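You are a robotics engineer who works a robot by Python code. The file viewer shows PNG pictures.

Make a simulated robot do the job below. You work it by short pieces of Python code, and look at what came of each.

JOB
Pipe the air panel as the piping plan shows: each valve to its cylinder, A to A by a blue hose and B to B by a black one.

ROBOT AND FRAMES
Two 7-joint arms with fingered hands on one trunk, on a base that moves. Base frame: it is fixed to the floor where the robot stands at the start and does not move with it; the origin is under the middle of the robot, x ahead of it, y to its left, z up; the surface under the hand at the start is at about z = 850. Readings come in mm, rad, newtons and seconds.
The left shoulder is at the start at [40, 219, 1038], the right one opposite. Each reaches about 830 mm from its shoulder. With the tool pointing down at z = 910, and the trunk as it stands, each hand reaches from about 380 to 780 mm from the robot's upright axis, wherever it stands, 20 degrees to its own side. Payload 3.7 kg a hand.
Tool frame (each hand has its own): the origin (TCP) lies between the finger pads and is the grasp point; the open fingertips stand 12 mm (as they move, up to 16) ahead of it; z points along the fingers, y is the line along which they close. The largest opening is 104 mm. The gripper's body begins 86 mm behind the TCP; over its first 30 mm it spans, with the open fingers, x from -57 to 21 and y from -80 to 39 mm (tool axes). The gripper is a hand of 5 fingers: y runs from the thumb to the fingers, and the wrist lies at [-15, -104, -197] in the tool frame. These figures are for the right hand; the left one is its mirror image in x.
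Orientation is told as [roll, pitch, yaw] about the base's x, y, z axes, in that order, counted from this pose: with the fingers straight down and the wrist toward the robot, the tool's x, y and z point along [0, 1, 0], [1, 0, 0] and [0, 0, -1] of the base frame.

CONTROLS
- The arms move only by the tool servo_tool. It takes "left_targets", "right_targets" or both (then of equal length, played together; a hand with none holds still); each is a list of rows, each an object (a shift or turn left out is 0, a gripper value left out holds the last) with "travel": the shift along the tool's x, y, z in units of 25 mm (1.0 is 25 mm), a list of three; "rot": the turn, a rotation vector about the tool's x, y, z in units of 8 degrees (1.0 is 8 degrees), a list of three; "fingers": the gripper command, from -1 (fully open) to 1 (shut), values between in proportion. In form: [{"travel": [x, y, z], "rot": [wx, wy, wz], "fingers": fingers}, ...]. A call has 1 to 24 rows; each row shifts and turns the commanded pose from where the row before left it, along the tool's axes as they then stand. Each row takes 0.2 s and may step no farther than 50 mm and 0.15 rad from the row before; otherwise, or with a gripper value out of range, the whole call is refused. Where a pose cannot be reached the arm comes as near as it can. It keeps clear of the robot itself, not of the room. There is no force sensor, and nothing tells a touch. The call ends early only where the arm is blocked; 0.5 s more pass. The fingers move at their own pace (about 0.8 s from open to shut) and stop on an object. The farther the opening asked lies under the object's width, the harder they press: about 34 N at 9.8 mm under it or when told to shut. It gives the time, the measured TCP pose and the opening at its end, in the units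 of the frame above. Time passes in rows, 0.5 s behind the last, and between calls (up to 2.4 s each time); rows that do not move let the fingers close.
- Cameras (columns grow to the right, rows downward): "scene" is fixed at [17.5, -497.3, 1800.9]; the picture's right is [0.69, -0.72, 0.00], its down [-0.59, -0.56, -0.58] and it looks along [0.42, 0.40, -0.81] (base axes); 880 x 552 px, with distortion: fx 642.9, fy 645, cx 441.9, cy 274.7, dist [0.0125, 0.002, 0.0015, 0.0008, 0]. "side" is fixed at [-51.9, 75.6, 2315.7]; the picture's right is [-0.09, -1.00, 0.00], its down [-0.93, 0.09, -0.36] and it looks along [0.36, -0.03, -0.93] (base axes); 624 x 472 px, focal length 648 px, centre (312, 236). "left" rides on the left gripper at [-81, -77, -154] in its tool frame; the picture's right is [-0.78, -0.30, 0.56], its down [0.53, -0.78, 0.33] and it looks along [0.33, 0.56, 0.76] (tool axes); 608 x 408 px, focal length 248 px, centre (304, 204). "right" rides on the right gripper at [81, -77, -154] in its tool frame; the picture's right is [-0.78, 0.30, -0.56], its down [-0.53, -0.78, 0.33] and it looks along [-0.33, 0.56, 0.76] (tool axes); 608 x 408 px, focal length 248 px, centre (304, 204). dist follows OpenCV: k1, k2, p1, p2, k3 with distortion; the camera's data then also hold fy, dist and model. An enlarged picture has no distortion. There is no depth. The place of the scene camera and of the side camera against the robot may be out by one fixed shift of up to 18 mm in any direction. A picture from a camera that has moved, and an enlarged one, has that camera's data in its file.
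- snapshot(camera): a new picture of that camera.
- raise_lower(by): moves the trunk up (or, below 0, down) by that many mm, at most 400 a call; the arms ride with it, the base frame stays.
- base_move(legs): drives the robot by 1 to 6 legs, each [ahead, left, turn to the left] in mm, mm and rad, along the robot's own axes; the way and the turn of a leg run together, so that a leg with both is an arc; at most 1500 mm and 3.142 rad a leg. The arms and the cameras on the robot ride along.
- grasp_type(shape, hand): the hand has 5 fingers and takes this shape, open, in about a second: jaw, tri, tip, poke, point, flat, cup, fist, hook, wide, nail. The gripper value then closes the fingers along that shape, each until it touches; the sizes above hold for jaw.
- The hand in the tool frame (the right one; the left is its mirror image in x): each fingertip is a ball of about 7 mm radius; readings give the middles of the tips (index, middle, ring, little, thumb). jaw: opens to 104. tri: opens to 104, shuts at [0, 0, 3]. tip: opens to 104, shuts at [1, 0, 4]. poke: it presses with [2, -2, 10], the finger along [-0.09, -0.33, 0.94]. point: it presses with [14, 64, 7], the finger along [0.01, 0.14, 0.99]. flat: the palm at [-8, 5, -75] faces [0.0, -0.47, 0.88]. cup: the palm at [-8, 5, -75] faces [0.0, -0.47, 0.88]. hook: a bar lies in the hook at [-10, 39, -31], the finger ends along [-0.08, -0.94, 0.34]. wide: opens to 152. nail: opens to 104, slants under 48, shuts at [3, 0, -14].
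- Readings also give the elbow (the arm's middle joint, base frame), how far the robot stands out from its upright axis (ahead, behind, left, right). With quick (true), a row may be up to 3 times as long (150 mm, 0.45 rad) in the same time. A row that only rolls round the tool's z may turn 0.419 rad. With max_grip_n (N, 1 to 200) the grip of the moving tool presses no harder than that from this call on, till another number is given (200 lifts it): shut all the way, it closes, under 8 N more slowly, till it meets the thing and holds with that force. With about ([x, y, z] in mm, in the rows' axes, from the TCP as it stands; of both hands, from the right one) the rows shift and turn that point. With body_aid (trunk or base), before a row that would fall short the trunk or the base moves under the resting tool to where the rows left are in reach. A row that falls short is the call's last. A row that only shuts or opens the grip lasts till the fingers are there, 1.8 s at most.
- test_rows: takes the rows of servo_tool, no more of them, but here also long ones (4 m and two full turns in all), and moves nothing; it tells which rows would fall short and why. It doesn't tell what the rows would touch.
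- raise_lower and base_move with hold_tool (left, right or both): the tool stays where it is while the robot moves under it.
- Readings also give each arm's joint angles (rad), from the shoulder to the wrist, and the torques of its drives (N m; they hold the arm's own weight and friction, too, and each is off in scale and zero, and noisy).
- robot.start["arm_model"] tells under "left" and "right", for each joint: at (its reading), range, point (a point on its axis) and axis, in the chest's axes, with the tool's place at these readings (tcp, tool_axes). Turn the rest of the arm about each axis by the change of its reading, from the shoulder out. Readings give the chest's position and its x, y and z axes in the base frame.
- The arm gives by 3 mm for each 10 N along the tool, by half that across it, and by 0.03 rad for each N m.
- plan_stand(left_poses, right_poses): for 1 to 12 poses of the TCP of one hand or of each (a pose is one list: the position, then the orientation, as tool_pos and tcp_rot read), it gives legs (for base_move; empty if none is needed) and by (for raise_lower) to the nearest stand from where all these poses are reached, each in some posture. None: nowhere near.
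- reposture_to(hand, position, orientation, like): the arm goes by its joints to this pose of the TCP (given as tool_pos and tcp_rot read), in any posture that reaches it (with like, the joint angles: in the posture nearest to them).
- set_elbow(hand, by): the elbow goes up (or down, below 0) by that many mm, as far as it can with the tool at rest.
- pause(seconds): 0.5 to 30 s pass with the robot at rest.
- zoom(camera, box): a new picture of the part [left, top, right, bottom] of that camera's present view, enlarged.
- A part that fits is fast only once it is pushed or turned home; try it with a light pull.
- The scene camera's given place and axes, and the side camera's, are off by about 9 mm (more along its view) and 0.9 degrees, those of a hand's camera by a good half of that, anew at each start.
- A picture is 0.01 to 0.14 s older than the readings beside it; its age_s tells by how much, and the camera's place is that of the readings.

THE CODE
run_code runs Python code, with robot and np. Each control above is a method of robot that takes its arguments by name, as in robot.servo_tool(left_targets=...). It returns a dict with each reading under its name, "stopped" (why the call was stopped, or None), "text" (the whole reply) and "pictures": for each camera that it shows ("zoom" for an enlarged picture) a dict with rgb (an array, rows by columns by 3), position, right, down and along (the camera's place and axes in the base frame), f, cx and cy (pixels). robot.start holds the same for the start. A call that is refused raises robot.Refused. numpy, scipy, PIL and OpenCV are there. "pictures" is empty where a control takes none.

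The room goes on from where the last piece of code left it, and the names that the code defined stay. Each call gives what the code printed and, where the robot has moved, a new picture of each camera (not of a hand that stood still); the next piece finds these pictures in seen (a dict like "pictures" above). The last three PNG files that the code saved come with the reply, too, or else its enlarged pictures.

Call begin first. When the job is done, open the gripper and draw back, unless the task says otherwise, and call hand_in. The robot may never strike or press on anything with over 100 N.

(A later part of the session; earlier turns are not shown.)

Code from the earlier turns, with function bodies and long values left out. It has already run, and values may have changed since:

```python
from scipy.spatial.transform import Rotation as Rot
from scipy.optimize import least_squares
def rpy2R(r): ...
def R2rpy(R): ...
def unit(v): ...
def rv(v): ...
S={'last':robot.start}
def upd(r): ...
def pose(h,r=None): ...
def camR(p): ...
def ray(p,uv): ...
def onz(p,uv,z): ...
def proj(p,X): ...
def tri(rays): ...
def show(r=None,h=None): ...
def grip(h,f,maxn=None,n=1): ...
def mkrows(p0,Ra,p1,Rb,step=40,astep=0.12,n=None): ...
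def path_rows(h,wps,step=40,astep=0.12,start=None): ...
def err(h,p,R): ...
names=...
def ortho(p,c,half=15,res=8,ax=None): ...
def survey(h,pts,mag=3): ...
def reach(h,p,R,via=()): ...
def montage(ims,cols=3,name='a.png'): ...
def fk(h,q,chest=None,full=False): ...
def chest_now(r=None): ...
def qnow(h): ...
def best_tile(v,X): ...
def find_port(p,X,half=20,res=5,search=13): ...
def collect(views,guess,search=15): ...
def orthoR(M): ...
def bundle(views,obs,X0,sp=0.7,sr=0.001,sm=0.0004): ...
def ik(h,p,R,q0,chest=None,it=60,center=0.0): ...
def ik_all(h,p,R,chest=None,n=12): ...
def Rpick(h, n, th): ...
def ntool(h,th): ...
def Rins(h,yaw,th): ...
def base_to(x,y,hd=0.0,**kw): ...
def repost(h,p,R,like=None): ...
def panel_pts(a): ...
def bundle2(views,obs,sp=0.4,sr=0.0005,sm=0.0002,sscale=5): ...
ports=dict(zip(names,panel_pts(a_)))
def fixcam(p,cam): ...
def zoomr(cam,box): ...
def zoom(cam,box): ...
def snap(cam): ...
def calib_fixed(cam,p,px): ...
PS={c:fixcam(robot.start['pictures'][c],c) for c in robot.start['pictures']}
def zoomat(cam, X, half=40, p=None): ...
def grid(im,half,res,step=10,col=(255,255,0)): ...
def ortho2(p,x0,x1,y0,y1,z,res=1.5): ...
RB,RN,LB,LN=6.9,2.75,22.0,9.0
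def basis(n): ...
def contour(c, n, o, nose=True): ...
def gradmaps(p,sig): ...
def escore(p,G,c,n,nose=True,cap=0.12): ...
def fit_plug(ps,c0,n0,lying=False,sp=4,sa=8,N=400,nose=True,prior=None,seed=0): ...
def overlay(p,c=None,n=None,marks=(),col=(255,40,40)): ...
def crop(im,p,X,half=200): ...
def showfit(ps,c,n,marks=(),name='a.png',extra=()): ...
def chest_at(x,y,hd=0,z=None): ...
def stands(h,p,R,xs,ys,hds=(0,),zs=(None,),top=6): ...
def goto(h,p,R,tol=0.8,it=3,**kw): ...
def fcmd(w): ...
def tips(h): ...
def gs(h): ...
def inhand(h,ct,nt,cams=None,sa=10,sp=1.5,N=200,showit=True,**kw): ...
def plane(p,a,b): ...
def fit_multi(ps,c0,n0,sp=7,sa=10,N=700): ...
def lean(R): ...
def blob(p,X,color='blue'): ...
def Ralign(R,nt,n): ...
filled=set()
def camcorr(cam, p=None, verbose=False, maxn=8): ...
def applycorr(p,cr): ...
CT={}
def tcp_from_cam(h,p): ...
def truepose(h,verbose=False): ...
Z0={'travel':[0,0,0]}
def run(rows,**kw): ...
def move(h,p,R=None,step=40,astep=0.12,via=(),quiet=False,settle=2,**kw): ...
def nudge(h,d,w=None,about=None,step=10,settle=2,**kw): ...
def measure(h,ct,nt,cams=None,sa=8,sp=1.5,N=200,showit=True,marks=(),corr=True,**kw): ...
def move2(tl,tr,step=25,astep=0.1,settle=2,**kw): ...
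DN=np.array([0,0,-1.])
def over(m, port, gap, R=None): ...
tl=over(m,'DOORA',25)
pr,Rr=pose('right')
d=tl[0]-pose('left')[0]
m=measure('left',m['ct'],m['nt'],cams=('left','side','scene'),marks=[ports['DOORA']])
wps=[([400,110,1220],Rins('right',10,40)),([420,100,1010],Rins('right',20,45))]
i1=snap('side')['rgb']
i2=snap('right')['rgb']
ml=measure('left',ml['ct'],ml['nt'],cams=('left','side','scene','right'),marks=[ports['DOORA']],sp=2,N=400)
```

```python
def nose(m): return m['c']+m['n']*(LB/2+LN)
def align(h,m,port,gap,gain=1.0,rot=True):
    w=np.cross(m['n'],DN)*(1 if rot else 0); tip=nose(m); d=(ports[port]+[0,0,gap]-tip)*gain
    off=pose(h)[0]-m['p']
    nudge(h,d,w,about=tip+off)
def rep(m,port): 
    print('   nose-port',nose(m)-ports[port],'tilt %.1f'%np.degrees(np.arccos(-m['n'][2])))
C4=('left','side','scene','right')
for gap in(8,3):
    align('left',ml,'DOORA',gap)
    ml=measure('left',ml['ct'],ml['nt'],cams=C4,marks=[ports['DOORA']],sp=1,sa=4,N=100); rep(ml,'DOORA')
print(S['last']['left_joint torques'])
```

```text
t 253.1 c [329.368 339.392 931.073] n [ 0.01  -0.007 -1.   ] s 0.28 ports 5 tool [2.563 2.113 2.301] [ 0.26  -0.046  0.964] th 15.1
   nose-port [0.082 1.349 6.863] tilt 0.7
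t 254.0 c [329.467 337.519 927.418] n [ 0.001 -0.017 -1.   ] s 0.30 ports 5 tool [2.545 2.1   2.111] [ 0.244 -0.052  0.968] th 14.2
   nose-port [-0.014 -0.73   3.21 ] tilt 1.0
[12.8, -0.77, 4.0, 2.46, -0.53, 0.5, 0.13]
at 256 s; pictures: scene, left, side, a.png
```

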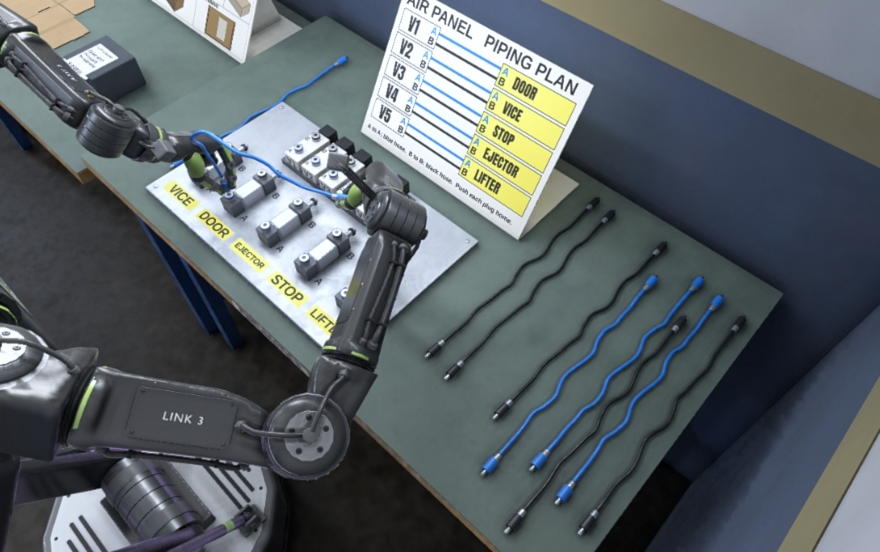

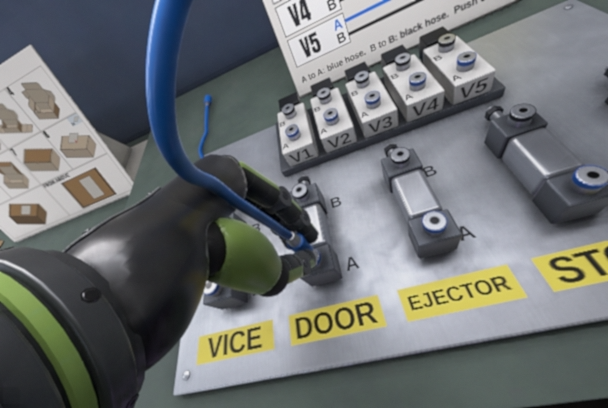

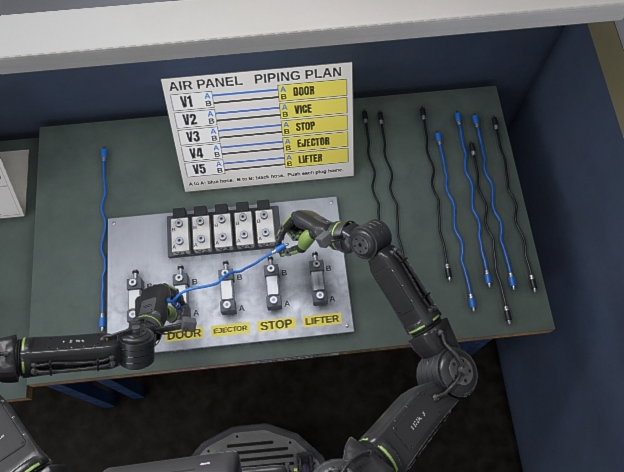

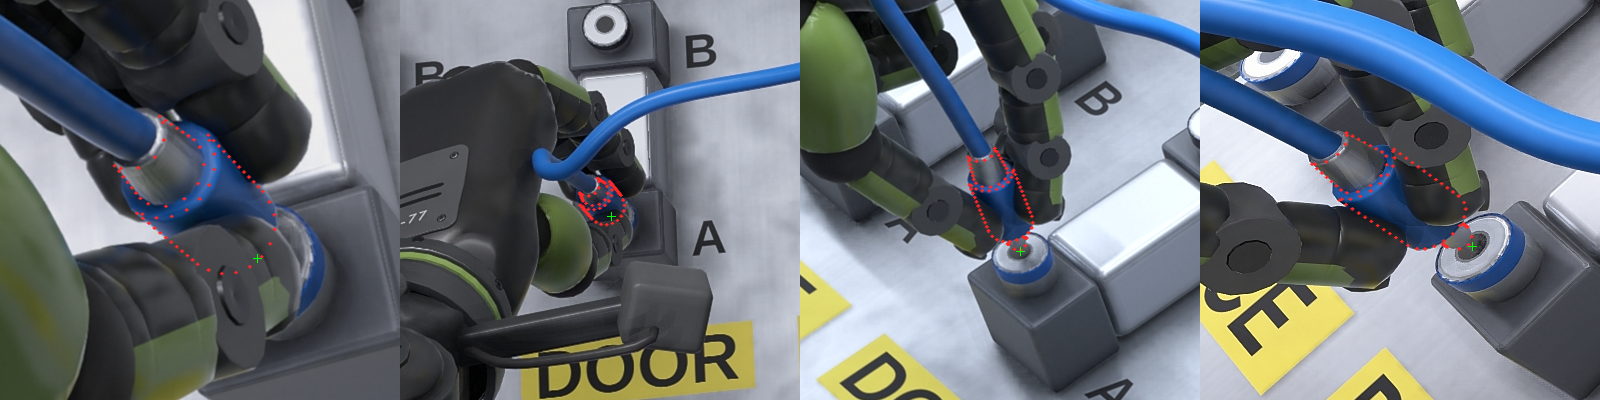

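```python
def tau(h): return np.array(S['last'][h+'_joint torques'])
def force(h,t0):
    P_,Q,pts,axs=fk(h,qnow(h),None,True); J=np.cross(axs,P_-pts)/1000
    w=np.array([1/0.5,1/0.5,1/0.3,1/0.3,1/0.08,1/0.08,1/0.05])
    return np.linalg.lstsq(J*w[:,None],(tau(h)-t0)*w,rcond=None)[0]
t0=tau('left'); ims=[]
for d in([0,0.5,-6],[0,0,-4],[0,0,-4]):
    nudge('left',np.array(d,float),step=3)
    ml=measure('left',ml['ct'],ml['nt'],cams=C4,sp=1.5,sa=4,N=150,nose=False,showit=False); rep(ml,'DOORA'); print('   F',force('left',t0),'hand',ml['p'])
    ims+=[crop(overlay(q,ml['c'],ml['n']),q,ml['c']) for q in ml['ps']]
montage(ims,4)
```

```text
t 256.9 c [329.418 338.443 922.261] n [ 0.004 -0.    -1.   ] s 0.30 ports 5 tool [2.751 1.954 1.531] [ 0.26  -0.047  0.964] th 15.1
   nose-port [ 0.     0.533 -1.95 ] tilt 0.2
   F [ 0.861 -0.914 -2.7  ] hand [327.754 335.879 924.355]
t 258.4 c [329.875 338.71  920.573] n [-0.008 -0.003 -1.   ] s 0.30 ports 5 tool [2.639 2.007 0.681] [ 0.261 -0.062  0.963] th 15.1
   nose-port [ 0.212  0.749 -3.637] tilt 0.5
   F [ 2.941 -1.553 -7.076] hand [328.214 336.034 921.814]
t 260.0 c [329.897 338.574 919.815] n [-0.    -0.008 -1.   ] s 0.30 ports 5 tool [2.345 2.109 0.131] [ 0.256 -0.058  0.965] th 14.8
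   nose-port [ 0.401  0.504 -4.395] tilt 0.5
   F [ 1.212 -1.167 -8.051] hand [328.143 336.024 920.439]
at 260 s; pictures: scene, left, side, a.png
```

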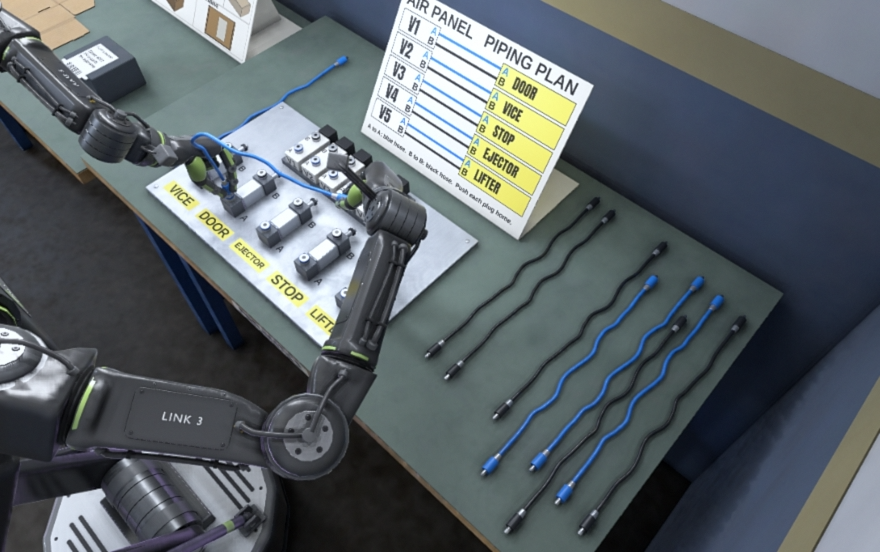

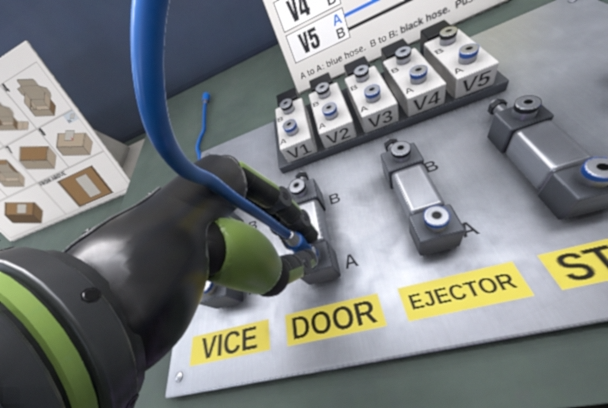

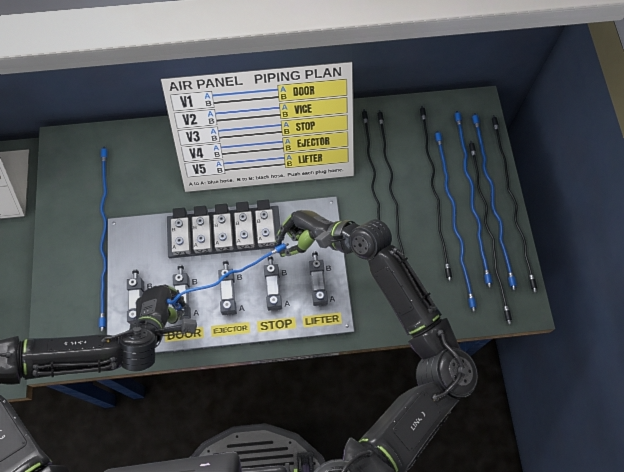

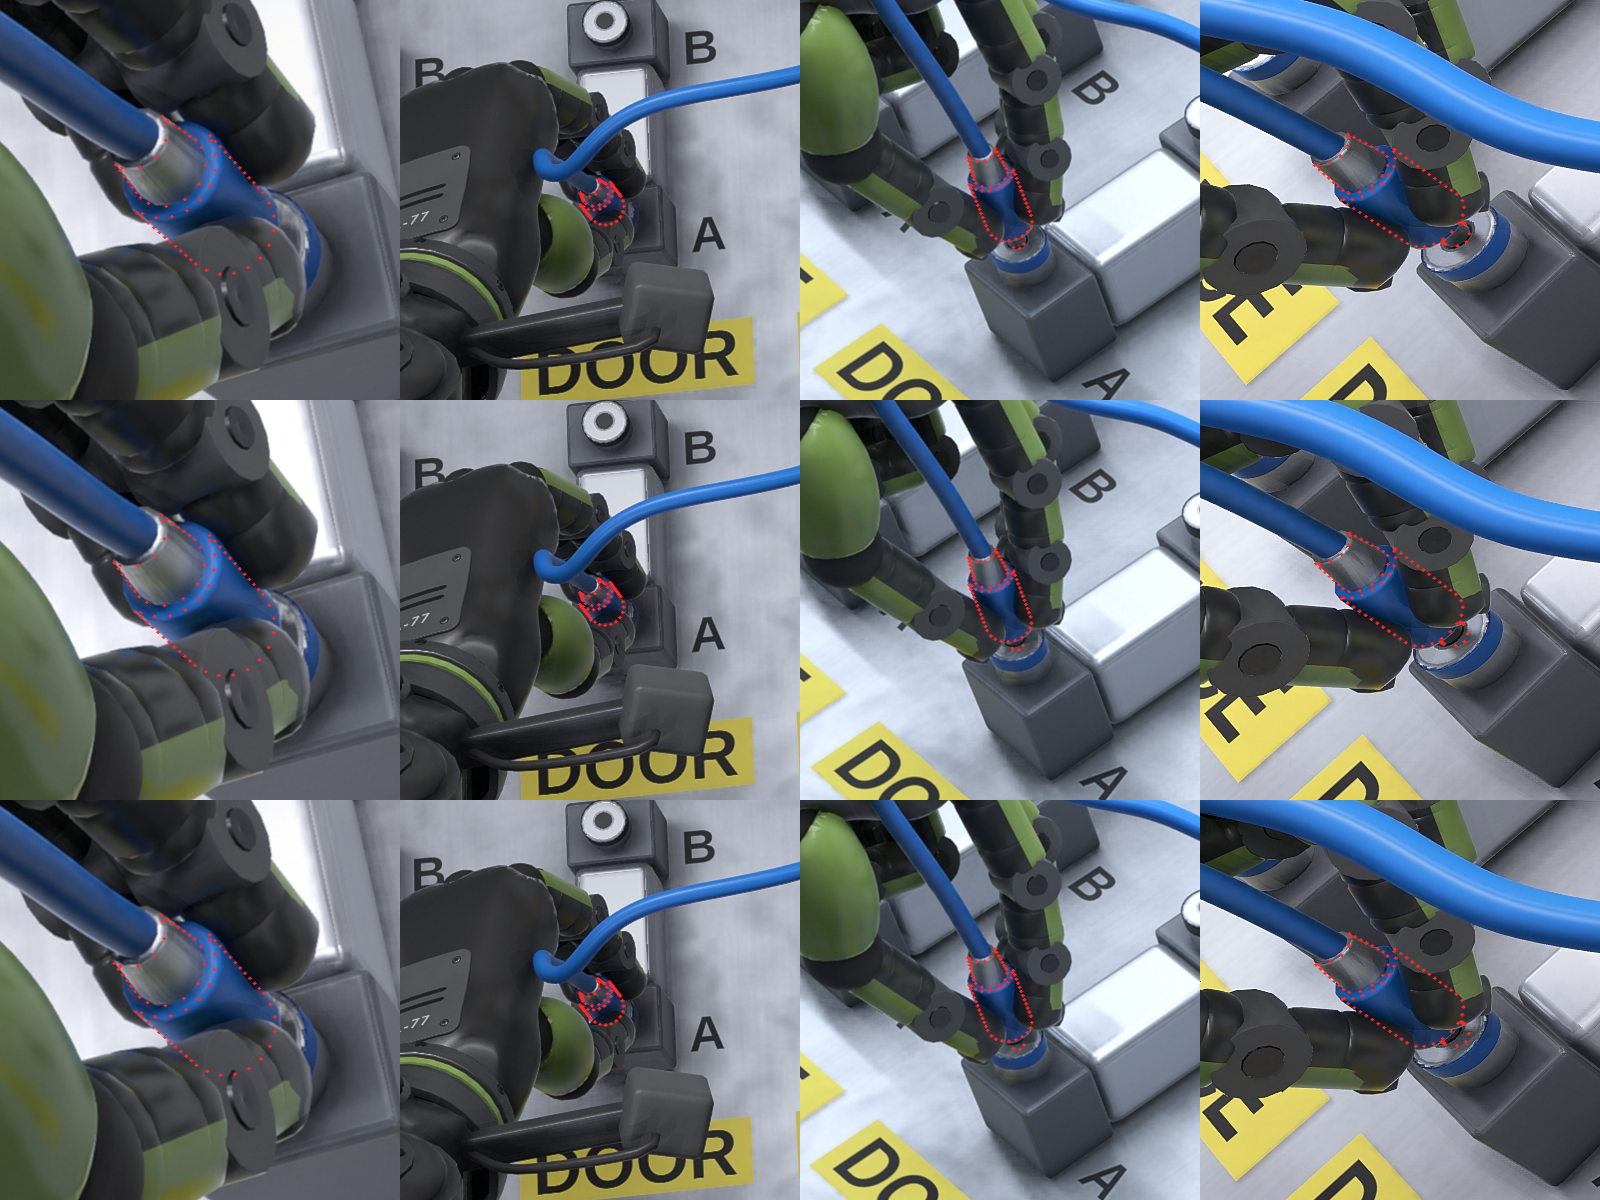

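```python
grip('left',1,maxn=18); ims=[]
for d in([0,0,-3],[0,0,-3]):
    nudge('left',np.array(d,float),step=3)
    ml=measure('left',ml['ct'],ml['nt'],cams=C4,sp=1.5,sa=4,N=150,nose=False,showit=False); rep(ml,'DOORA'); print('   F',force('left',t0),'hand',ml['p'],np.array(S['last']['left_fingertips'])[[0,1,4]].tolist())
    ims+=[crop(overlay(q,ml['c'],ml['n']),q,ml['c']) for q in ml['ps']]
montage(ims,4)
```

```text
t 261.5 c [330.519 339.175 919.921] n [-0.003  0.015 -1.   ] s 0.27 ports 5 tool [ 2.169  2.938 -0.984] [ 0.279 -0.058  0.959] th 16.2
   nose-port [ 0.956  1.571 -4.287] tilt 0.9
   F [  1.617  -2.034 -10.747] hand [328.034 336.376 919.376] [[-9.5, 5.7, 2.8], [9.6, 9.6, 3.5], [0.9, -10.4, 2.0]]
t 262.3 c [330.077 339.24  916.152] n [-0.017  0.004 -1.   ] s 0.28 ports 5 tool [ 2.304  2.618 -0.82 ] [ 0.27  -0.074  0.96 ] th 15.7
   nose-port [ 0.238  1.406 -8.056] tilt 1.0
   F [ 1.028 -1.296 -9.275] hand [327.91  336.407 915.819] [[-9.4, 5.0, 2.3], [9.6, 9.6, 3.5], [0.9, -10.4, 2.0]]
at 262 s; pictures: scene, left, side, a.png
```

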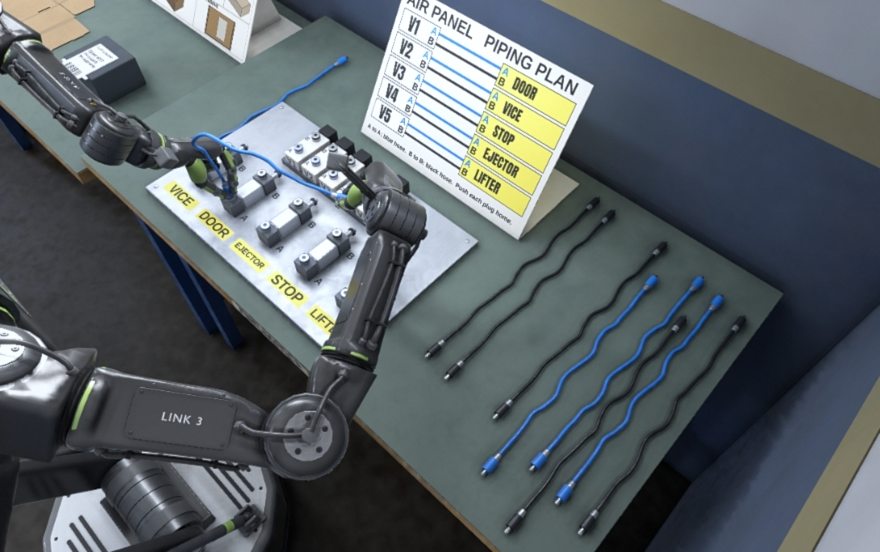

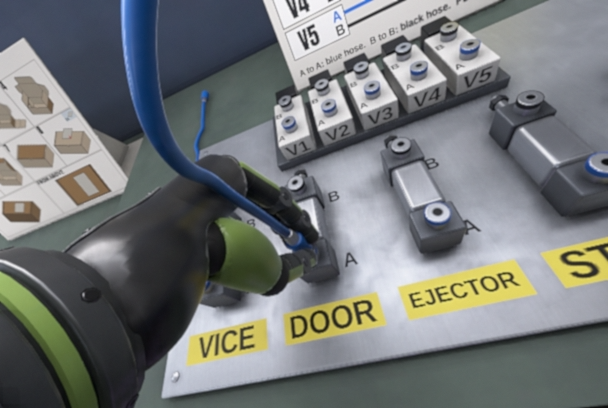

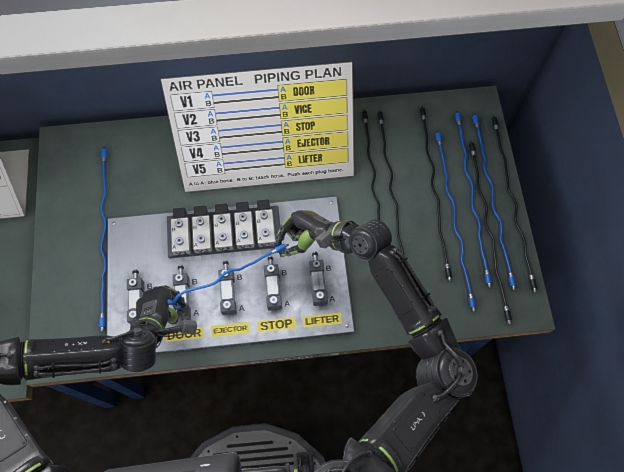

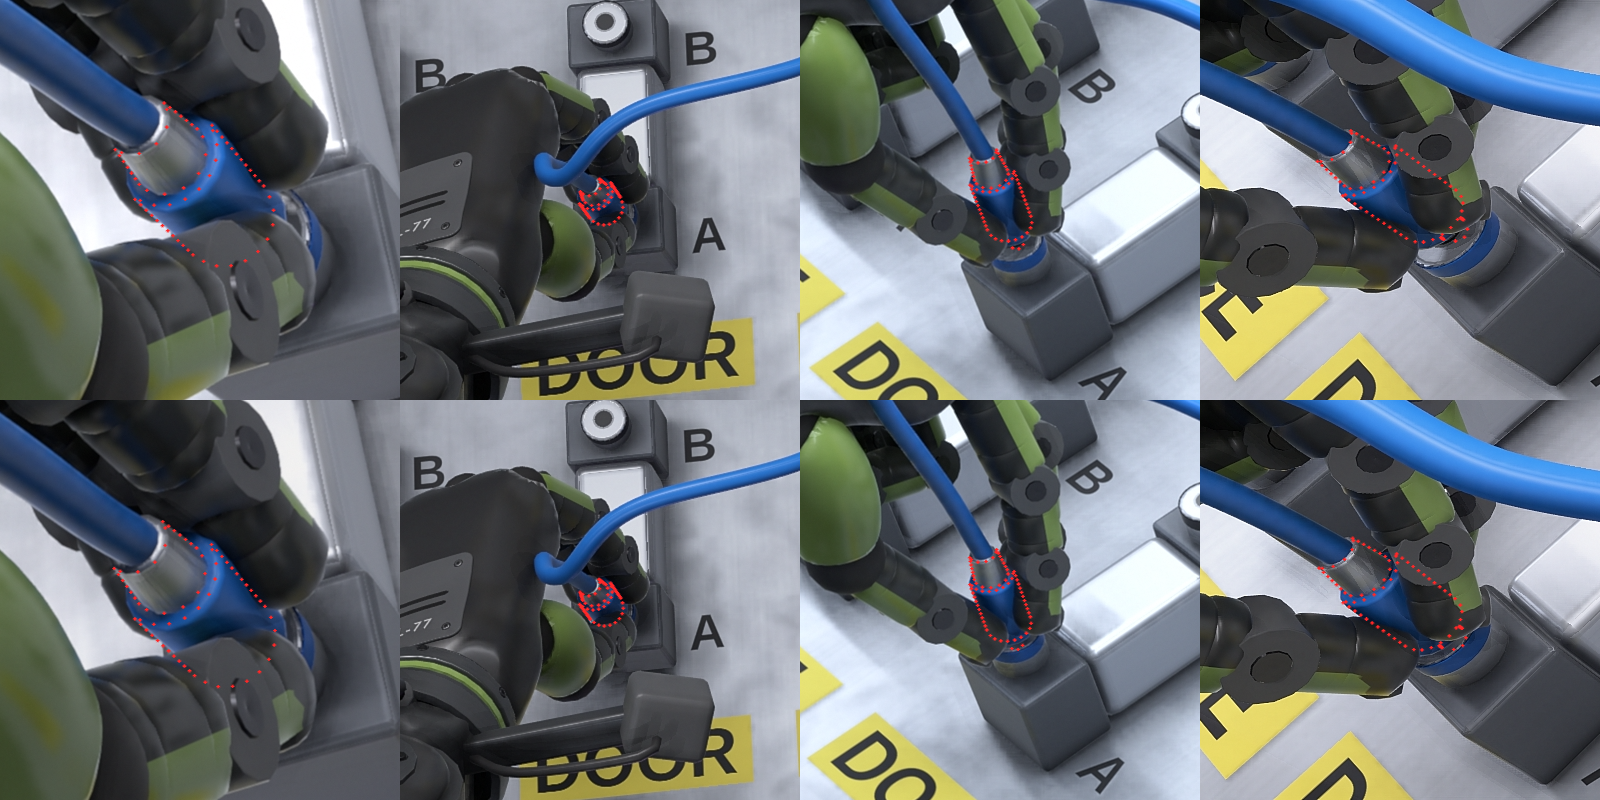

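```python
ims=[]
for d in([0,0,-4],[0,0,12],[0,0,4]):
    nudge('left',np.array(d,float),step=4)
    ml=measure('left',ml['ct'],ml['nt'],cams=C4,sp=1.5,sa=4,N=150,nose=False,showit=False); rep(ml,'DOORA'); print('   F',force('left',t0),'hand',ml['p'],np.array(S['last']['left_fingertips'])[[0,1,4]].tolist())
    ims+=[crop(overlay(q,ml['c'],ml['n']),q,ml['c']) for q in ml['ps']]
montage(ims,4)
```

```text
t 263.0 c [330.175 339.349 916.258] n [-0.006  0.001 -1.   ] s 0.28 ports 5 tool [ 1.897  2.636 -1.371] [ 0.266 -0.068  0.961] th 15.5
   nose-port [ 0.568  1.463 -7.953] tilt 0.3
   F [  1.89   -2.587 -14.729] hand [327.992 336.762 915.274] [[-9.4, 5.0, 2.3], [9.6, 9.6, 3.5], [-0.1, -9.8, 2.4]]
t 264.1 c [330.833 339.811 916.17 ] n [ 0.034  0.008 -0.999] s 0.27 ports 5 tool [ 2.562  3.755 -0.003] [ 0.26  -0.012  0.965] th 15.1
   nose-port [ 2.012  2.068 -8.029] tilt 2.0
   F [ 2.015 -2.019  2.654] hand [327.511 336.746 916.653] [[-7.6, 6.8, 2.4], [9.5, 10.9, 5.0], [-0.1, -9.5, 2.3]]
t 265.2 c [330.59  339.551 917.288] n [-0.019 -0.028 -0.999] s 0.20 ports 5 tool [2.017 3.583 0.537] [ 0.233 -0.067  0.97 ] th 13.5
   nose-port [ 0.72   1.077 -6.911] tilt 1.9
   F [ 2.382 -1.74   6.683] hand [327.312 337.167 918.167] [[-6.9, 0.0, 0.9], [9.5, 10.9, 5.0], [-0.1, -9.5, 2.3]]
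at 265 s; pictures: scene, side, a.png
```

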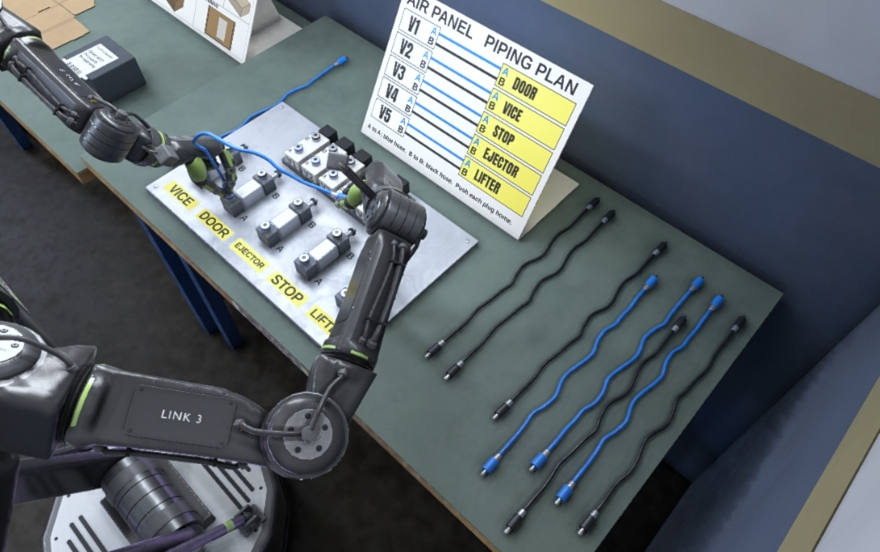

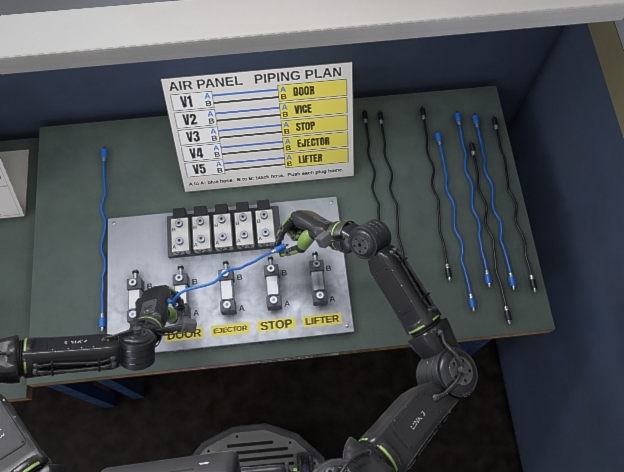

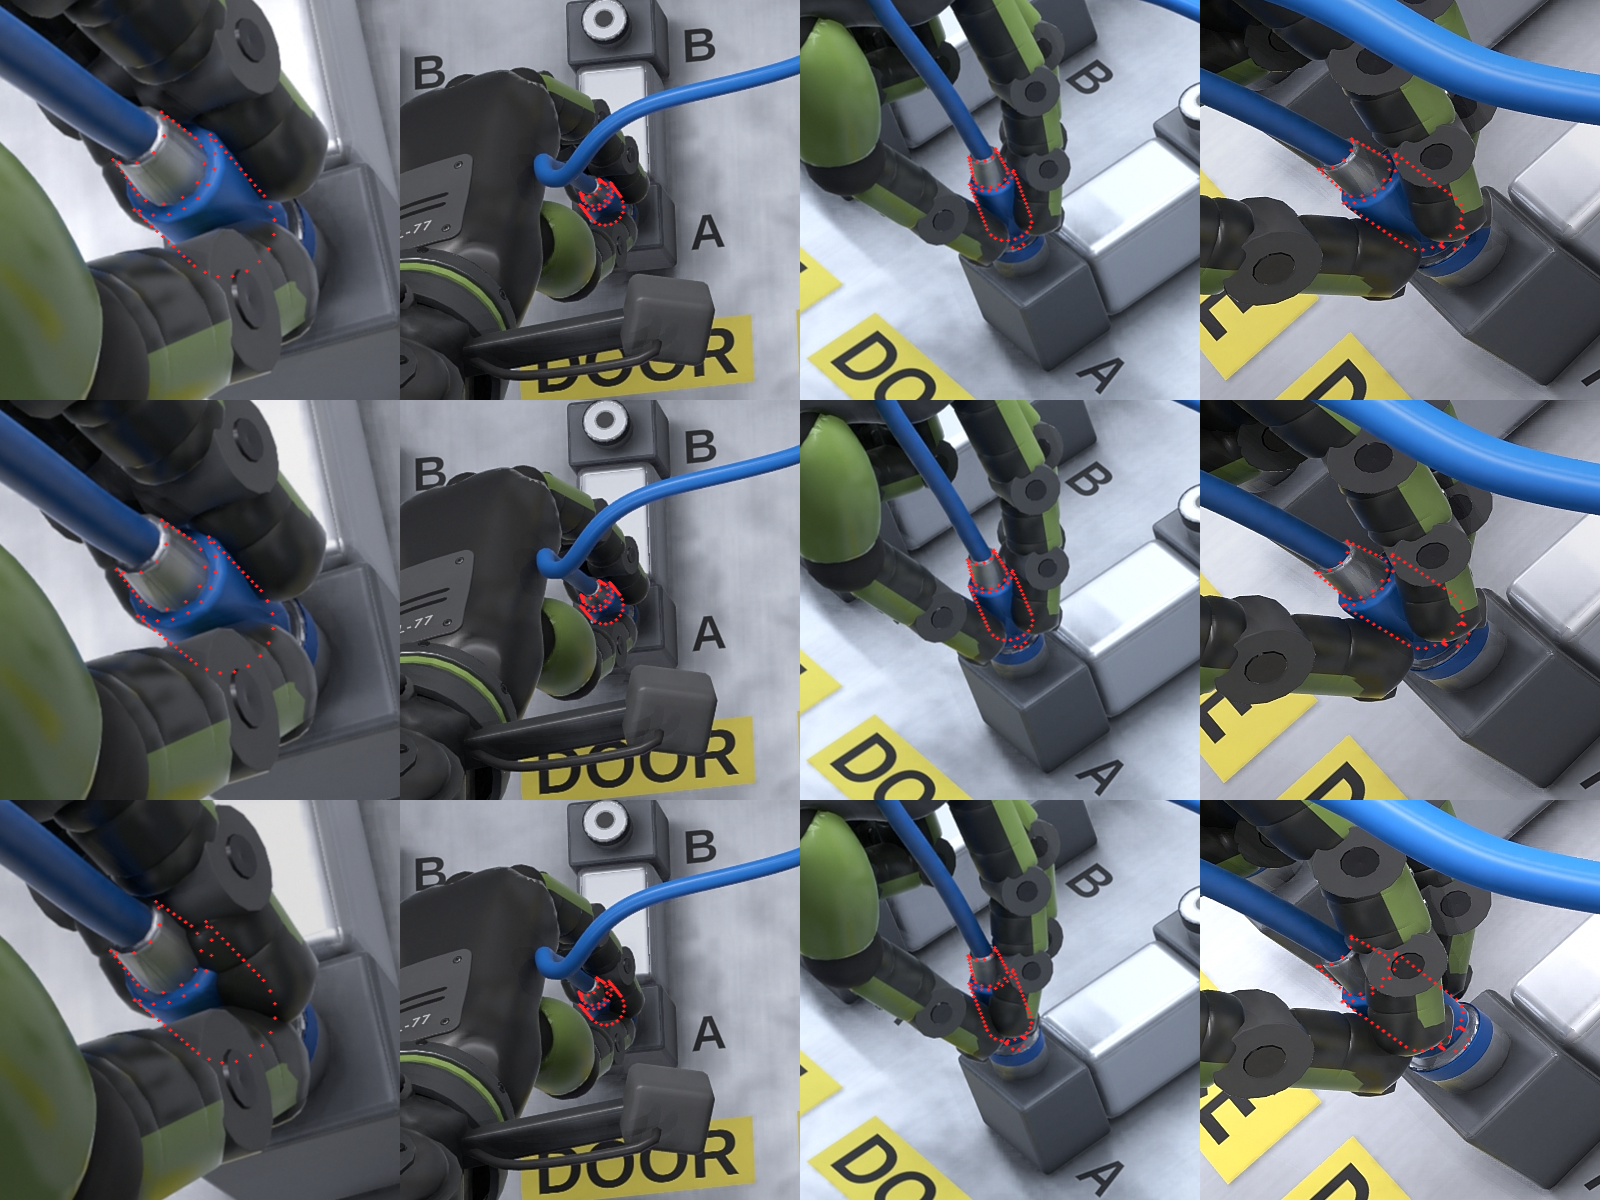

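```python
nudge('left',np.array([0,0,-5.]),step=4)
grip('left',fcmd(30))
p,R=pose('left'); L=lean(R)
move('left',p+L*45+[0,0,40],R,step=15,via=[(p+L*15+[0,0,8],R)])
filled.add('DOORA')
def inspect(port,cams=('left','side','scene','right'),half=18):
    c0=ports[port]+[0,0,LB/2]; ps=[]
    for cam in cams:
        if cam in('left','right'):
            q=snap(cam); ps.append(applycorr(zoomat(cam,c0,half,q),camcorr(cam,q,maxn=5)))
        else: ps.append(zoomat(cam,c0,half,PS[cam]))
    c,n,s=fit_plug(ps,c0,DN,sp=1,sa=3,N=100,nose=False); print(port,'seat',c-c0,n,'%.2f'%s)
    return ps,c,n
ps,c,n=inspect('DOORA')
montage([crop(p['rgb'],p,c) for p in ps]+[crop(overlay(p,ports['DOORA']+[0,0,11],DN),p,c) for p in ps],4)
```

```text
move left err [-1.417  1.349 -2.1  ] [0. 0. 0.]
DOORA seat [0.013 0.737 0.739] [-0.013 -0.048 -0.999] 0.39
at 271 s; pictures: scene, left, side, a.png
```

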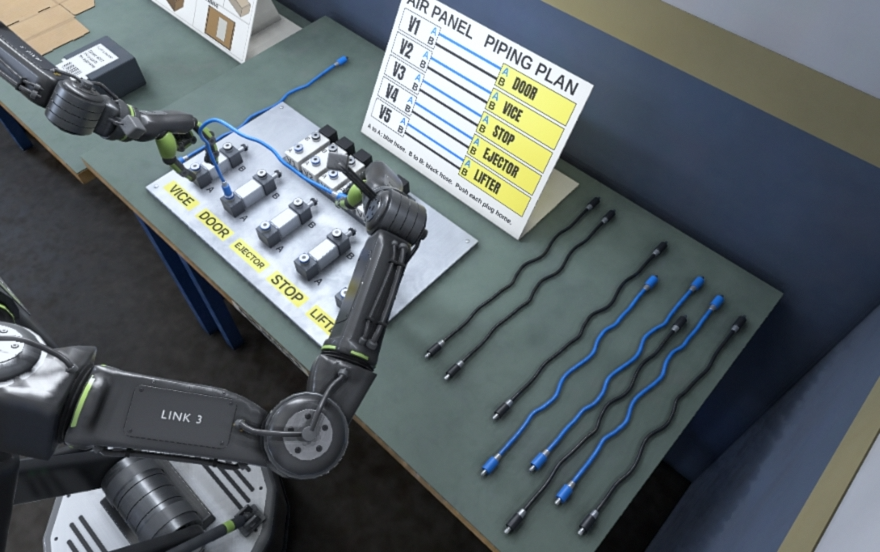

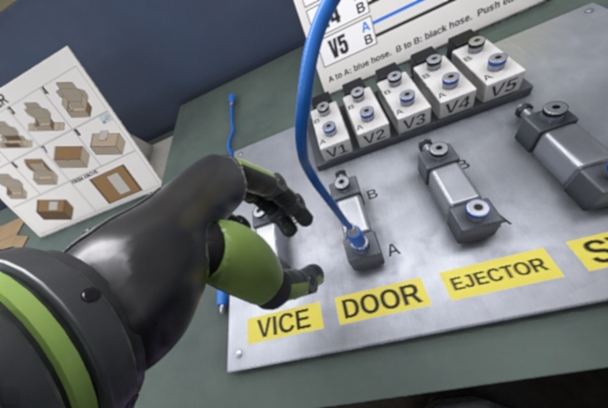

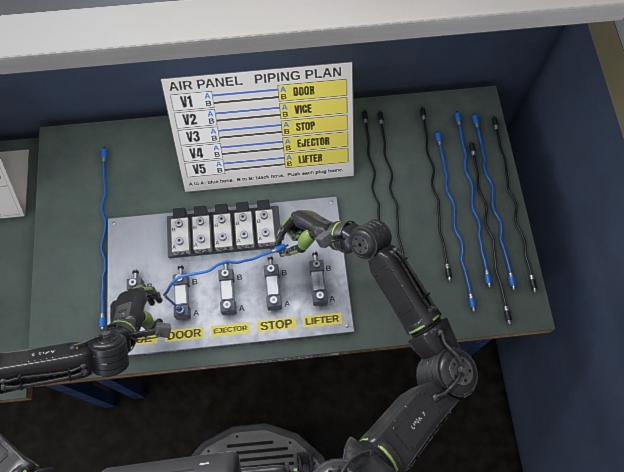

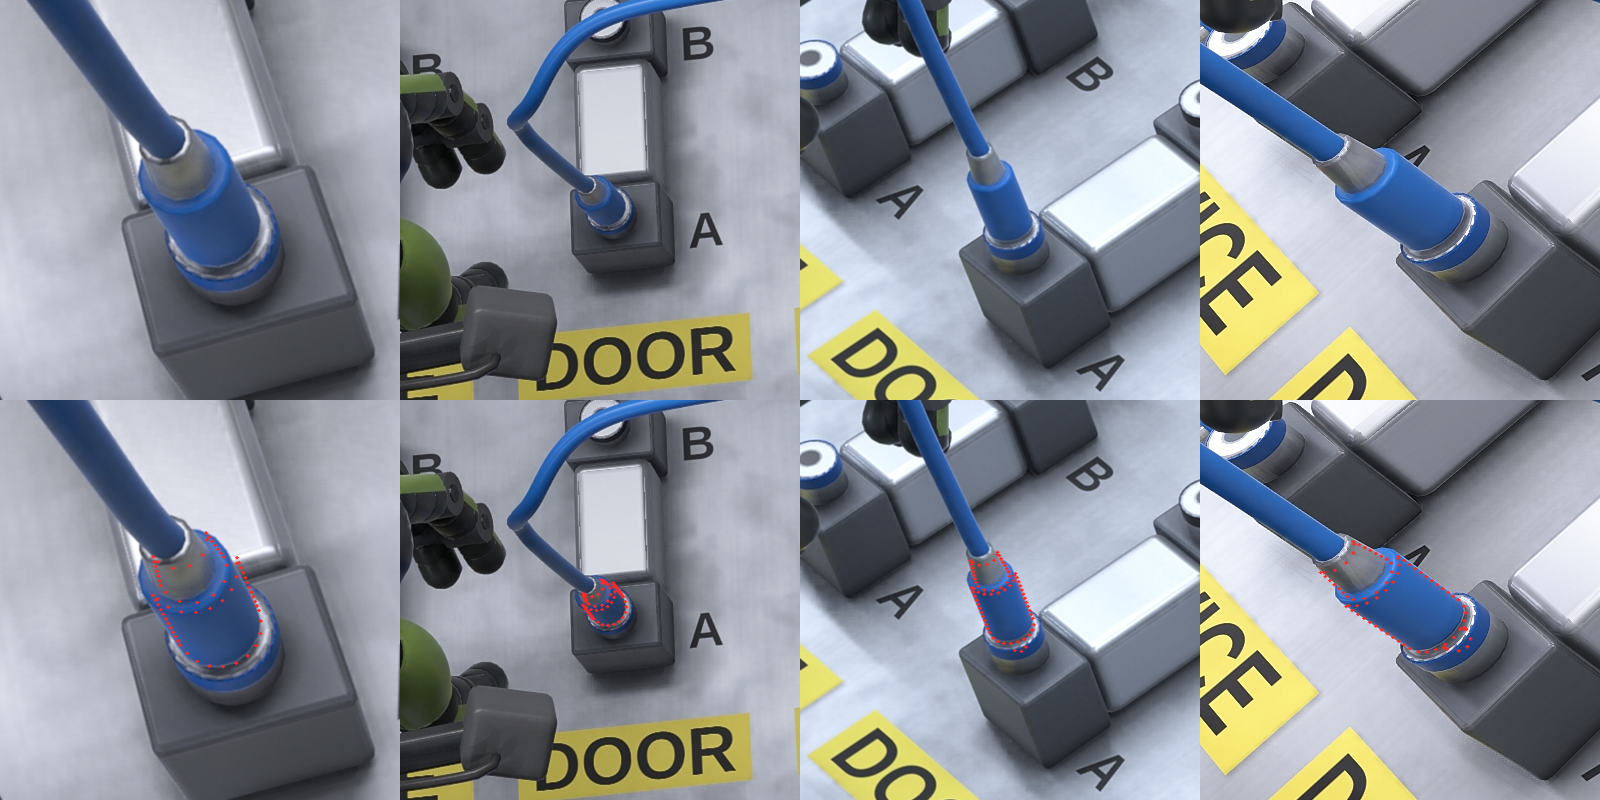

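```python
p,R=pose('left'); move('left',[330,470,1050],Rins('left',10,40),step=25)
mr=measure('right',[0.9,-0.7,4.3],ntool('right',135),cams=('right','side','left'),sa=12,N=300,showit=False)
grip('right',1,maxn=7)
move('right',[430,170,960],Rins('right',30,45),step=12)
ims=[]
for k in range(3):
    mr=measure('right',mr['ct'],mr['nt'],cams=('right','side','left'),sa=20,N=500,showit=False); gs('right')
    ims+=[crop(overlay(q,mr['c'],mr['n']),q,mr['c']) for q in mr['ps']]
    if k<2: upd(robot.pause(seconds=3))
montage(ims[-3:],4)
```

```text
move left err [-0.1 -2.1  2.1] [ 0.109 -0.33  -0.027]
t 272.4 c [ 416.921  103.213 1004.753] n [ 0.379 -0.895 -0.236] s 0.34 ports 5 tool [-0.987 -0.744  4.246] [-0.856  0.052 -0.515] th 121.0
move right err [-1.9  0.8  0.3] [-0.385 -0.09  -0.081]
t 276.8 c [429.93  172.946 956.079] n [ 0.132 -0.206 -0.97 ] s 0.28 ports 4 tool [0.133 0.473 6.054] [-0.862  0.009  0.507] th 59.5
w 5.2 tips [1.0, 9.5, 4.3] [-0.4, -11.1, 2.9] pos [431.9, 169.2, 959.7]
t 289.3 c [430.589 173.002 954.842] n [ 0.053 -0.192 -0.98 ] s 0.29 ports 5 tool [-0.894  1.109  6.823] [-0.833 -0.053  0.551] th 56.5
w 4.2 tips [1.0, 9.5, 4.3] [-0.4, -11.1, 2.9] pos [431.9, 169.3, 959.6]
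t 301.1 c [430.921 173.105 953.801] n [ 0.097 -0.134 -0.986] s 0.28 ports 5 tool [-1.74   1.367  7.374] [-0.818  0.014  0.576] th 54.9
w 4.5 tips [1.0, 10.4, 4.0] [1.2, -10.7, 3.2] pos [431.9, 169.3, 959.6]
at 307 s; pictures: scene, right, left, side, a.png
```

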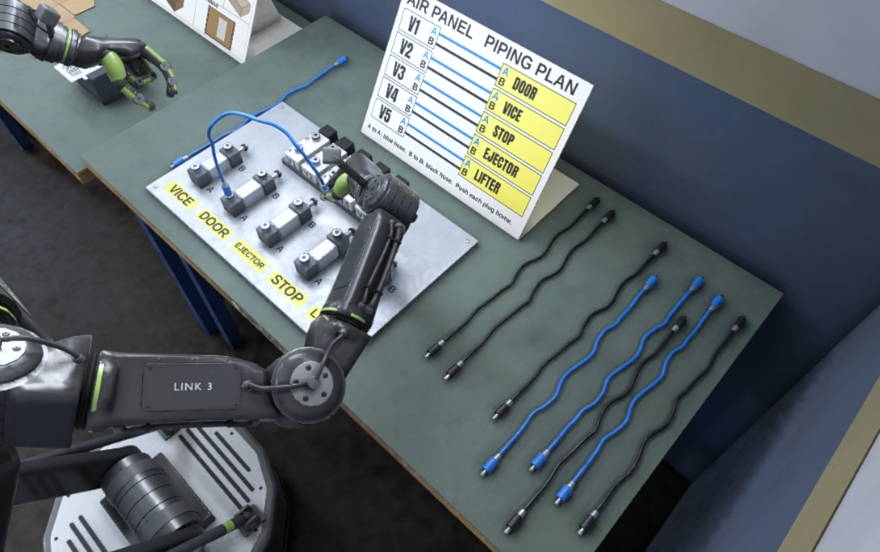

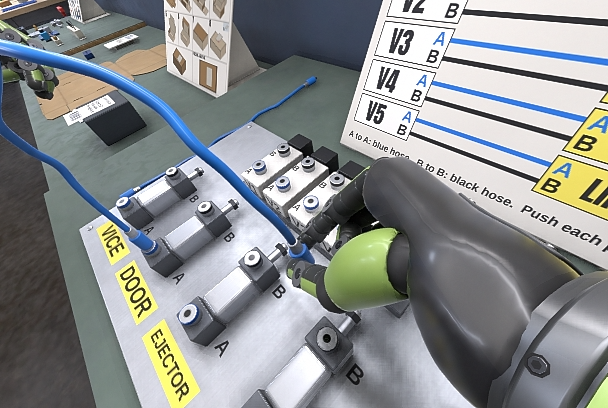

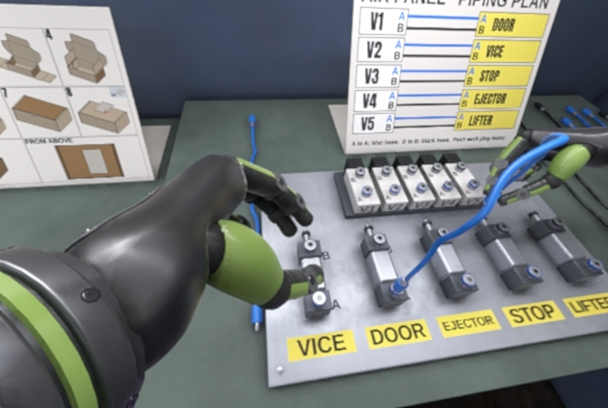

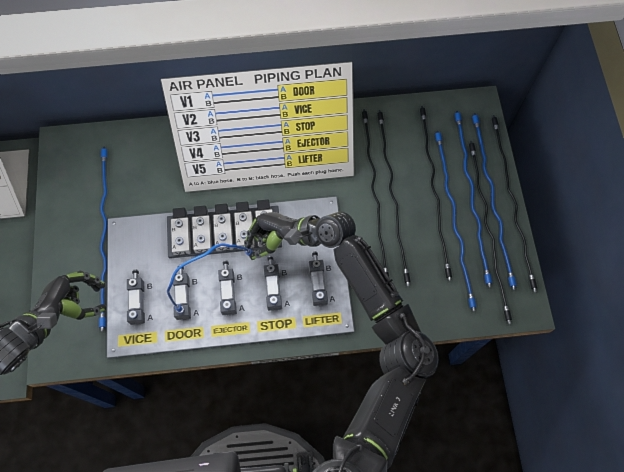

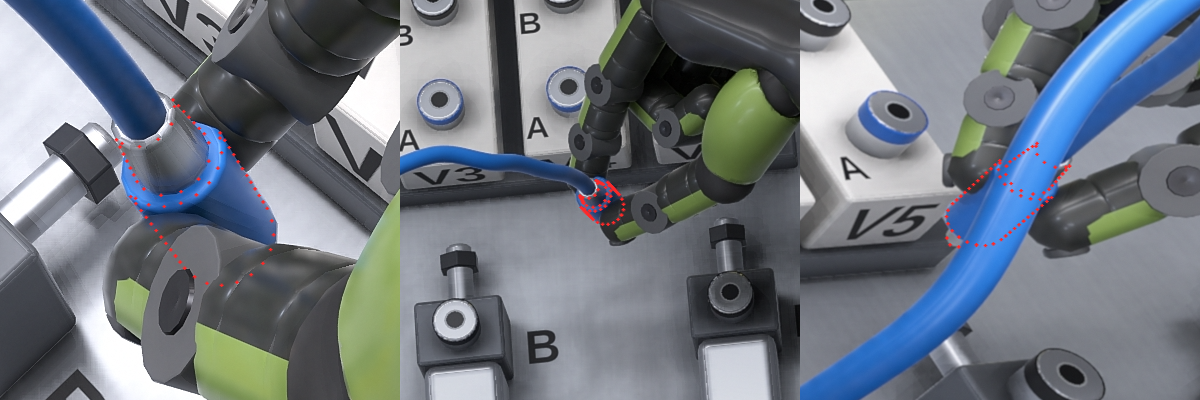

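```python
CAMF={'left':248.5,'right':248.5}
def campred(cam):
    if cam in PS and cam not in('left','right'): return PS[cam]
    p,R=pose(cam); Rc=R@CT[cam][1]
    return dict(position=p+R@CT[cam][0],right=Rc[:,0],down=Rc[:,1],along=Rc[:,2],f=248.5,cx=304.,cy=204.,rgb=np.zeros((408,608,1)))
def inview(p,X,mg=15):
    if (X-p['position'])@p['along']<50: return False
    u=proj(p,X); H,W=p['rgb'].shape[:2]; return mg<u[0]<W-mg and mg<u[1]<H-mg
def porttiles(cam,nmax=3):
    # a few 3x tiles that cover the empty ports in view
    p=campred(cam); sgn=1 if cam=='right' else -1; uv=[]
    for nme in names:
        g=ports[nme]
        if nme in filled or not inview(p,g) or unit(g-p['position'])[2]>-0.35: continue
        u=proj(p,g)
        if sgn*(u[0]-304)>45 and u[1]>150: continue
        uv.append(u)
    tiles=[]; w,hh=608/3,408/3
    while uv and len(tiles)<nmax:
        U=np.array(uv); best=None
        for a in uv:
            for b in uv:
                l,t=a[0]-20,b[1]-18; ins=(U[:,0]>=l+19)&(U[:,0]<l+w-19)&(U[:,1]>=t+17)&(U[:,1]<t+hh-17)
                if best is None or ins.sum()>best[0]: best=(ins.sum(),l,t,ins)
        l=np.clip(best[1],0,608-w);t=np.clip(best[2],0,408-hh); tiles.append([l,t,l+w,t+hh]); uv=[u for u,i in zip(uv,best[3]) if not i]
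    return tiles
def corr_from(tiles):
    obs=[]
    for nme in names:
        if nme in filled: continue
        g=ports[nme]
        for t in tiles:
            if inview(t,g,30) and unit(g-t['position'])[2]<-0.35:
                Y,s=find_port(t,g,half=12,search=3.5)
                if s>0.9: obs.append((g,unit(Y-t['position']))); break
    if not obs: return np.zeros(3),np.eye(3),0
    o=tiles[0]['position']
    def f(x):
        Rr=rv(x[3:]/1000); return np.r_[np.ravel([np.cross(unit(g-o-x[:3]),Rr@d)/0.0002 for g,d in obs]),x[:3]/0.6,x[3:]/1.2]
    s=least_squares(f,np.zeros(6),loss='soft_l1',f_scale=2); return s.x[:3],rv(s.x[3:]/1000),len(obs)
def grab(cams,X,half=25,corr=True):
    X=np.array(X,float); cams=[c for c in cams if inview(campred(c),X,5)]
    boxes={c:porttiles(c) for c in cams if c in('left','right') and corr}
    ps=[zoomat(c,X,half,campred(c)) for c in cams]
    tl={c:[zoom(c,b) for b in bs] for c,bs in boxes.items()}
    out=[]
    for c,p in zip(cams,ps):
        if tl.get(c): cr=corr_from(tl[c]); p=applycorr(p,cr); p['np']=cr[2]
        out.append(p)
    return out
def measure(h,ct,nt,cams=('left','right','side','scene'),sa=8,sp=1.5,N=200,showit=False,marks=(),corr=True,half=25,quiet=False,**kw):
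    p,R=pose(h); cams=[h]+[c for c in cams if c!=h]
    ps=grab(cams,p+R@ct,half,corr); p,R=tcp_from_cam(h,ps[0])
    c,n,s=fit_plug(ps,p+R@ct,R@unit(nt),sp=sp,sa=sa,N=N,**kw); ct,nt=R.T@(c-p),R.T@n
    each=[round(float(escore(q,gradmaps(q,max(0.9,0.3*q['f']/((c-q['position'])@q['along']))),c,n,kw.get('nose',True))),2) for q in ps]
    th=np.degrees(np.arctan2(nt[0]*(-1 if h=='right' else 1),nt[2]))
    if not quiet: print('t',S['last']['time'],'c',c.round(1),'n',n,'s',each,'np',[q.get('np',0) for q in ps[:2]],'ct',ct.round(1),'th %.1f'%th,'ny %.2f'%nt[1])
    if showit: showfit(ps,c,n,marks)
    return dict(c=c,n=n,ct=ct,nt=nt,ps=ps,s=s,p=p,R=R,th=th,each=each)
def crops(m,marks=(),half=150): return [crop(overlay(q,m['c'],m['n'],marks),q,m['c'],half) for q in m['ps']]
move('left',[470,520,970],Rins('left',-10,45),step=25)
Rr=Rins('right',30,38); tgt=ports['V1A']+[0,0,50]-Rr@mr['ct']
print(reach('right',tgt,Rr))
move('right',tgt,Rr,step=15)
upd(robot.pause(seconds=2))
mr=measure('right',mr['ct'],mr['nt'],sa=15,N=400,showit=True); gs('right')
```

```text
move left err [-0.5  1.9 -3.3] [ 0.187  0.2   -0.03 ]
(True, 'every row is in reach\nright fingertips at the last pose, as now bent (base frame): [[496.0, 339.0, 968.0], [507.0, 296.0, 1008.0], [513.0, 279.0, 1003.0], [519.0, 268.0, 1000.0], [478.0, 327.0, 968.0]]')
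move right err [-0.19  -0.358 -1.205] [ 0.019 -0.121 -0.481]
t 318.5 c [490.2 335.1 961.6] n [ 0.107 -0.128 -0.986] s [0.29, 0.35, 0.29, 0.21] np [2, 13] ct [-2. -0.  8.] th 47.5 ny 0.03
w 4.2 tips [2.0, 8.1, 3.9] [1.1, -10.0, 3.0] pos [492.0, 332.6, 970.1]
at 318 s; pictures: scene, right, left, side, a.png
```

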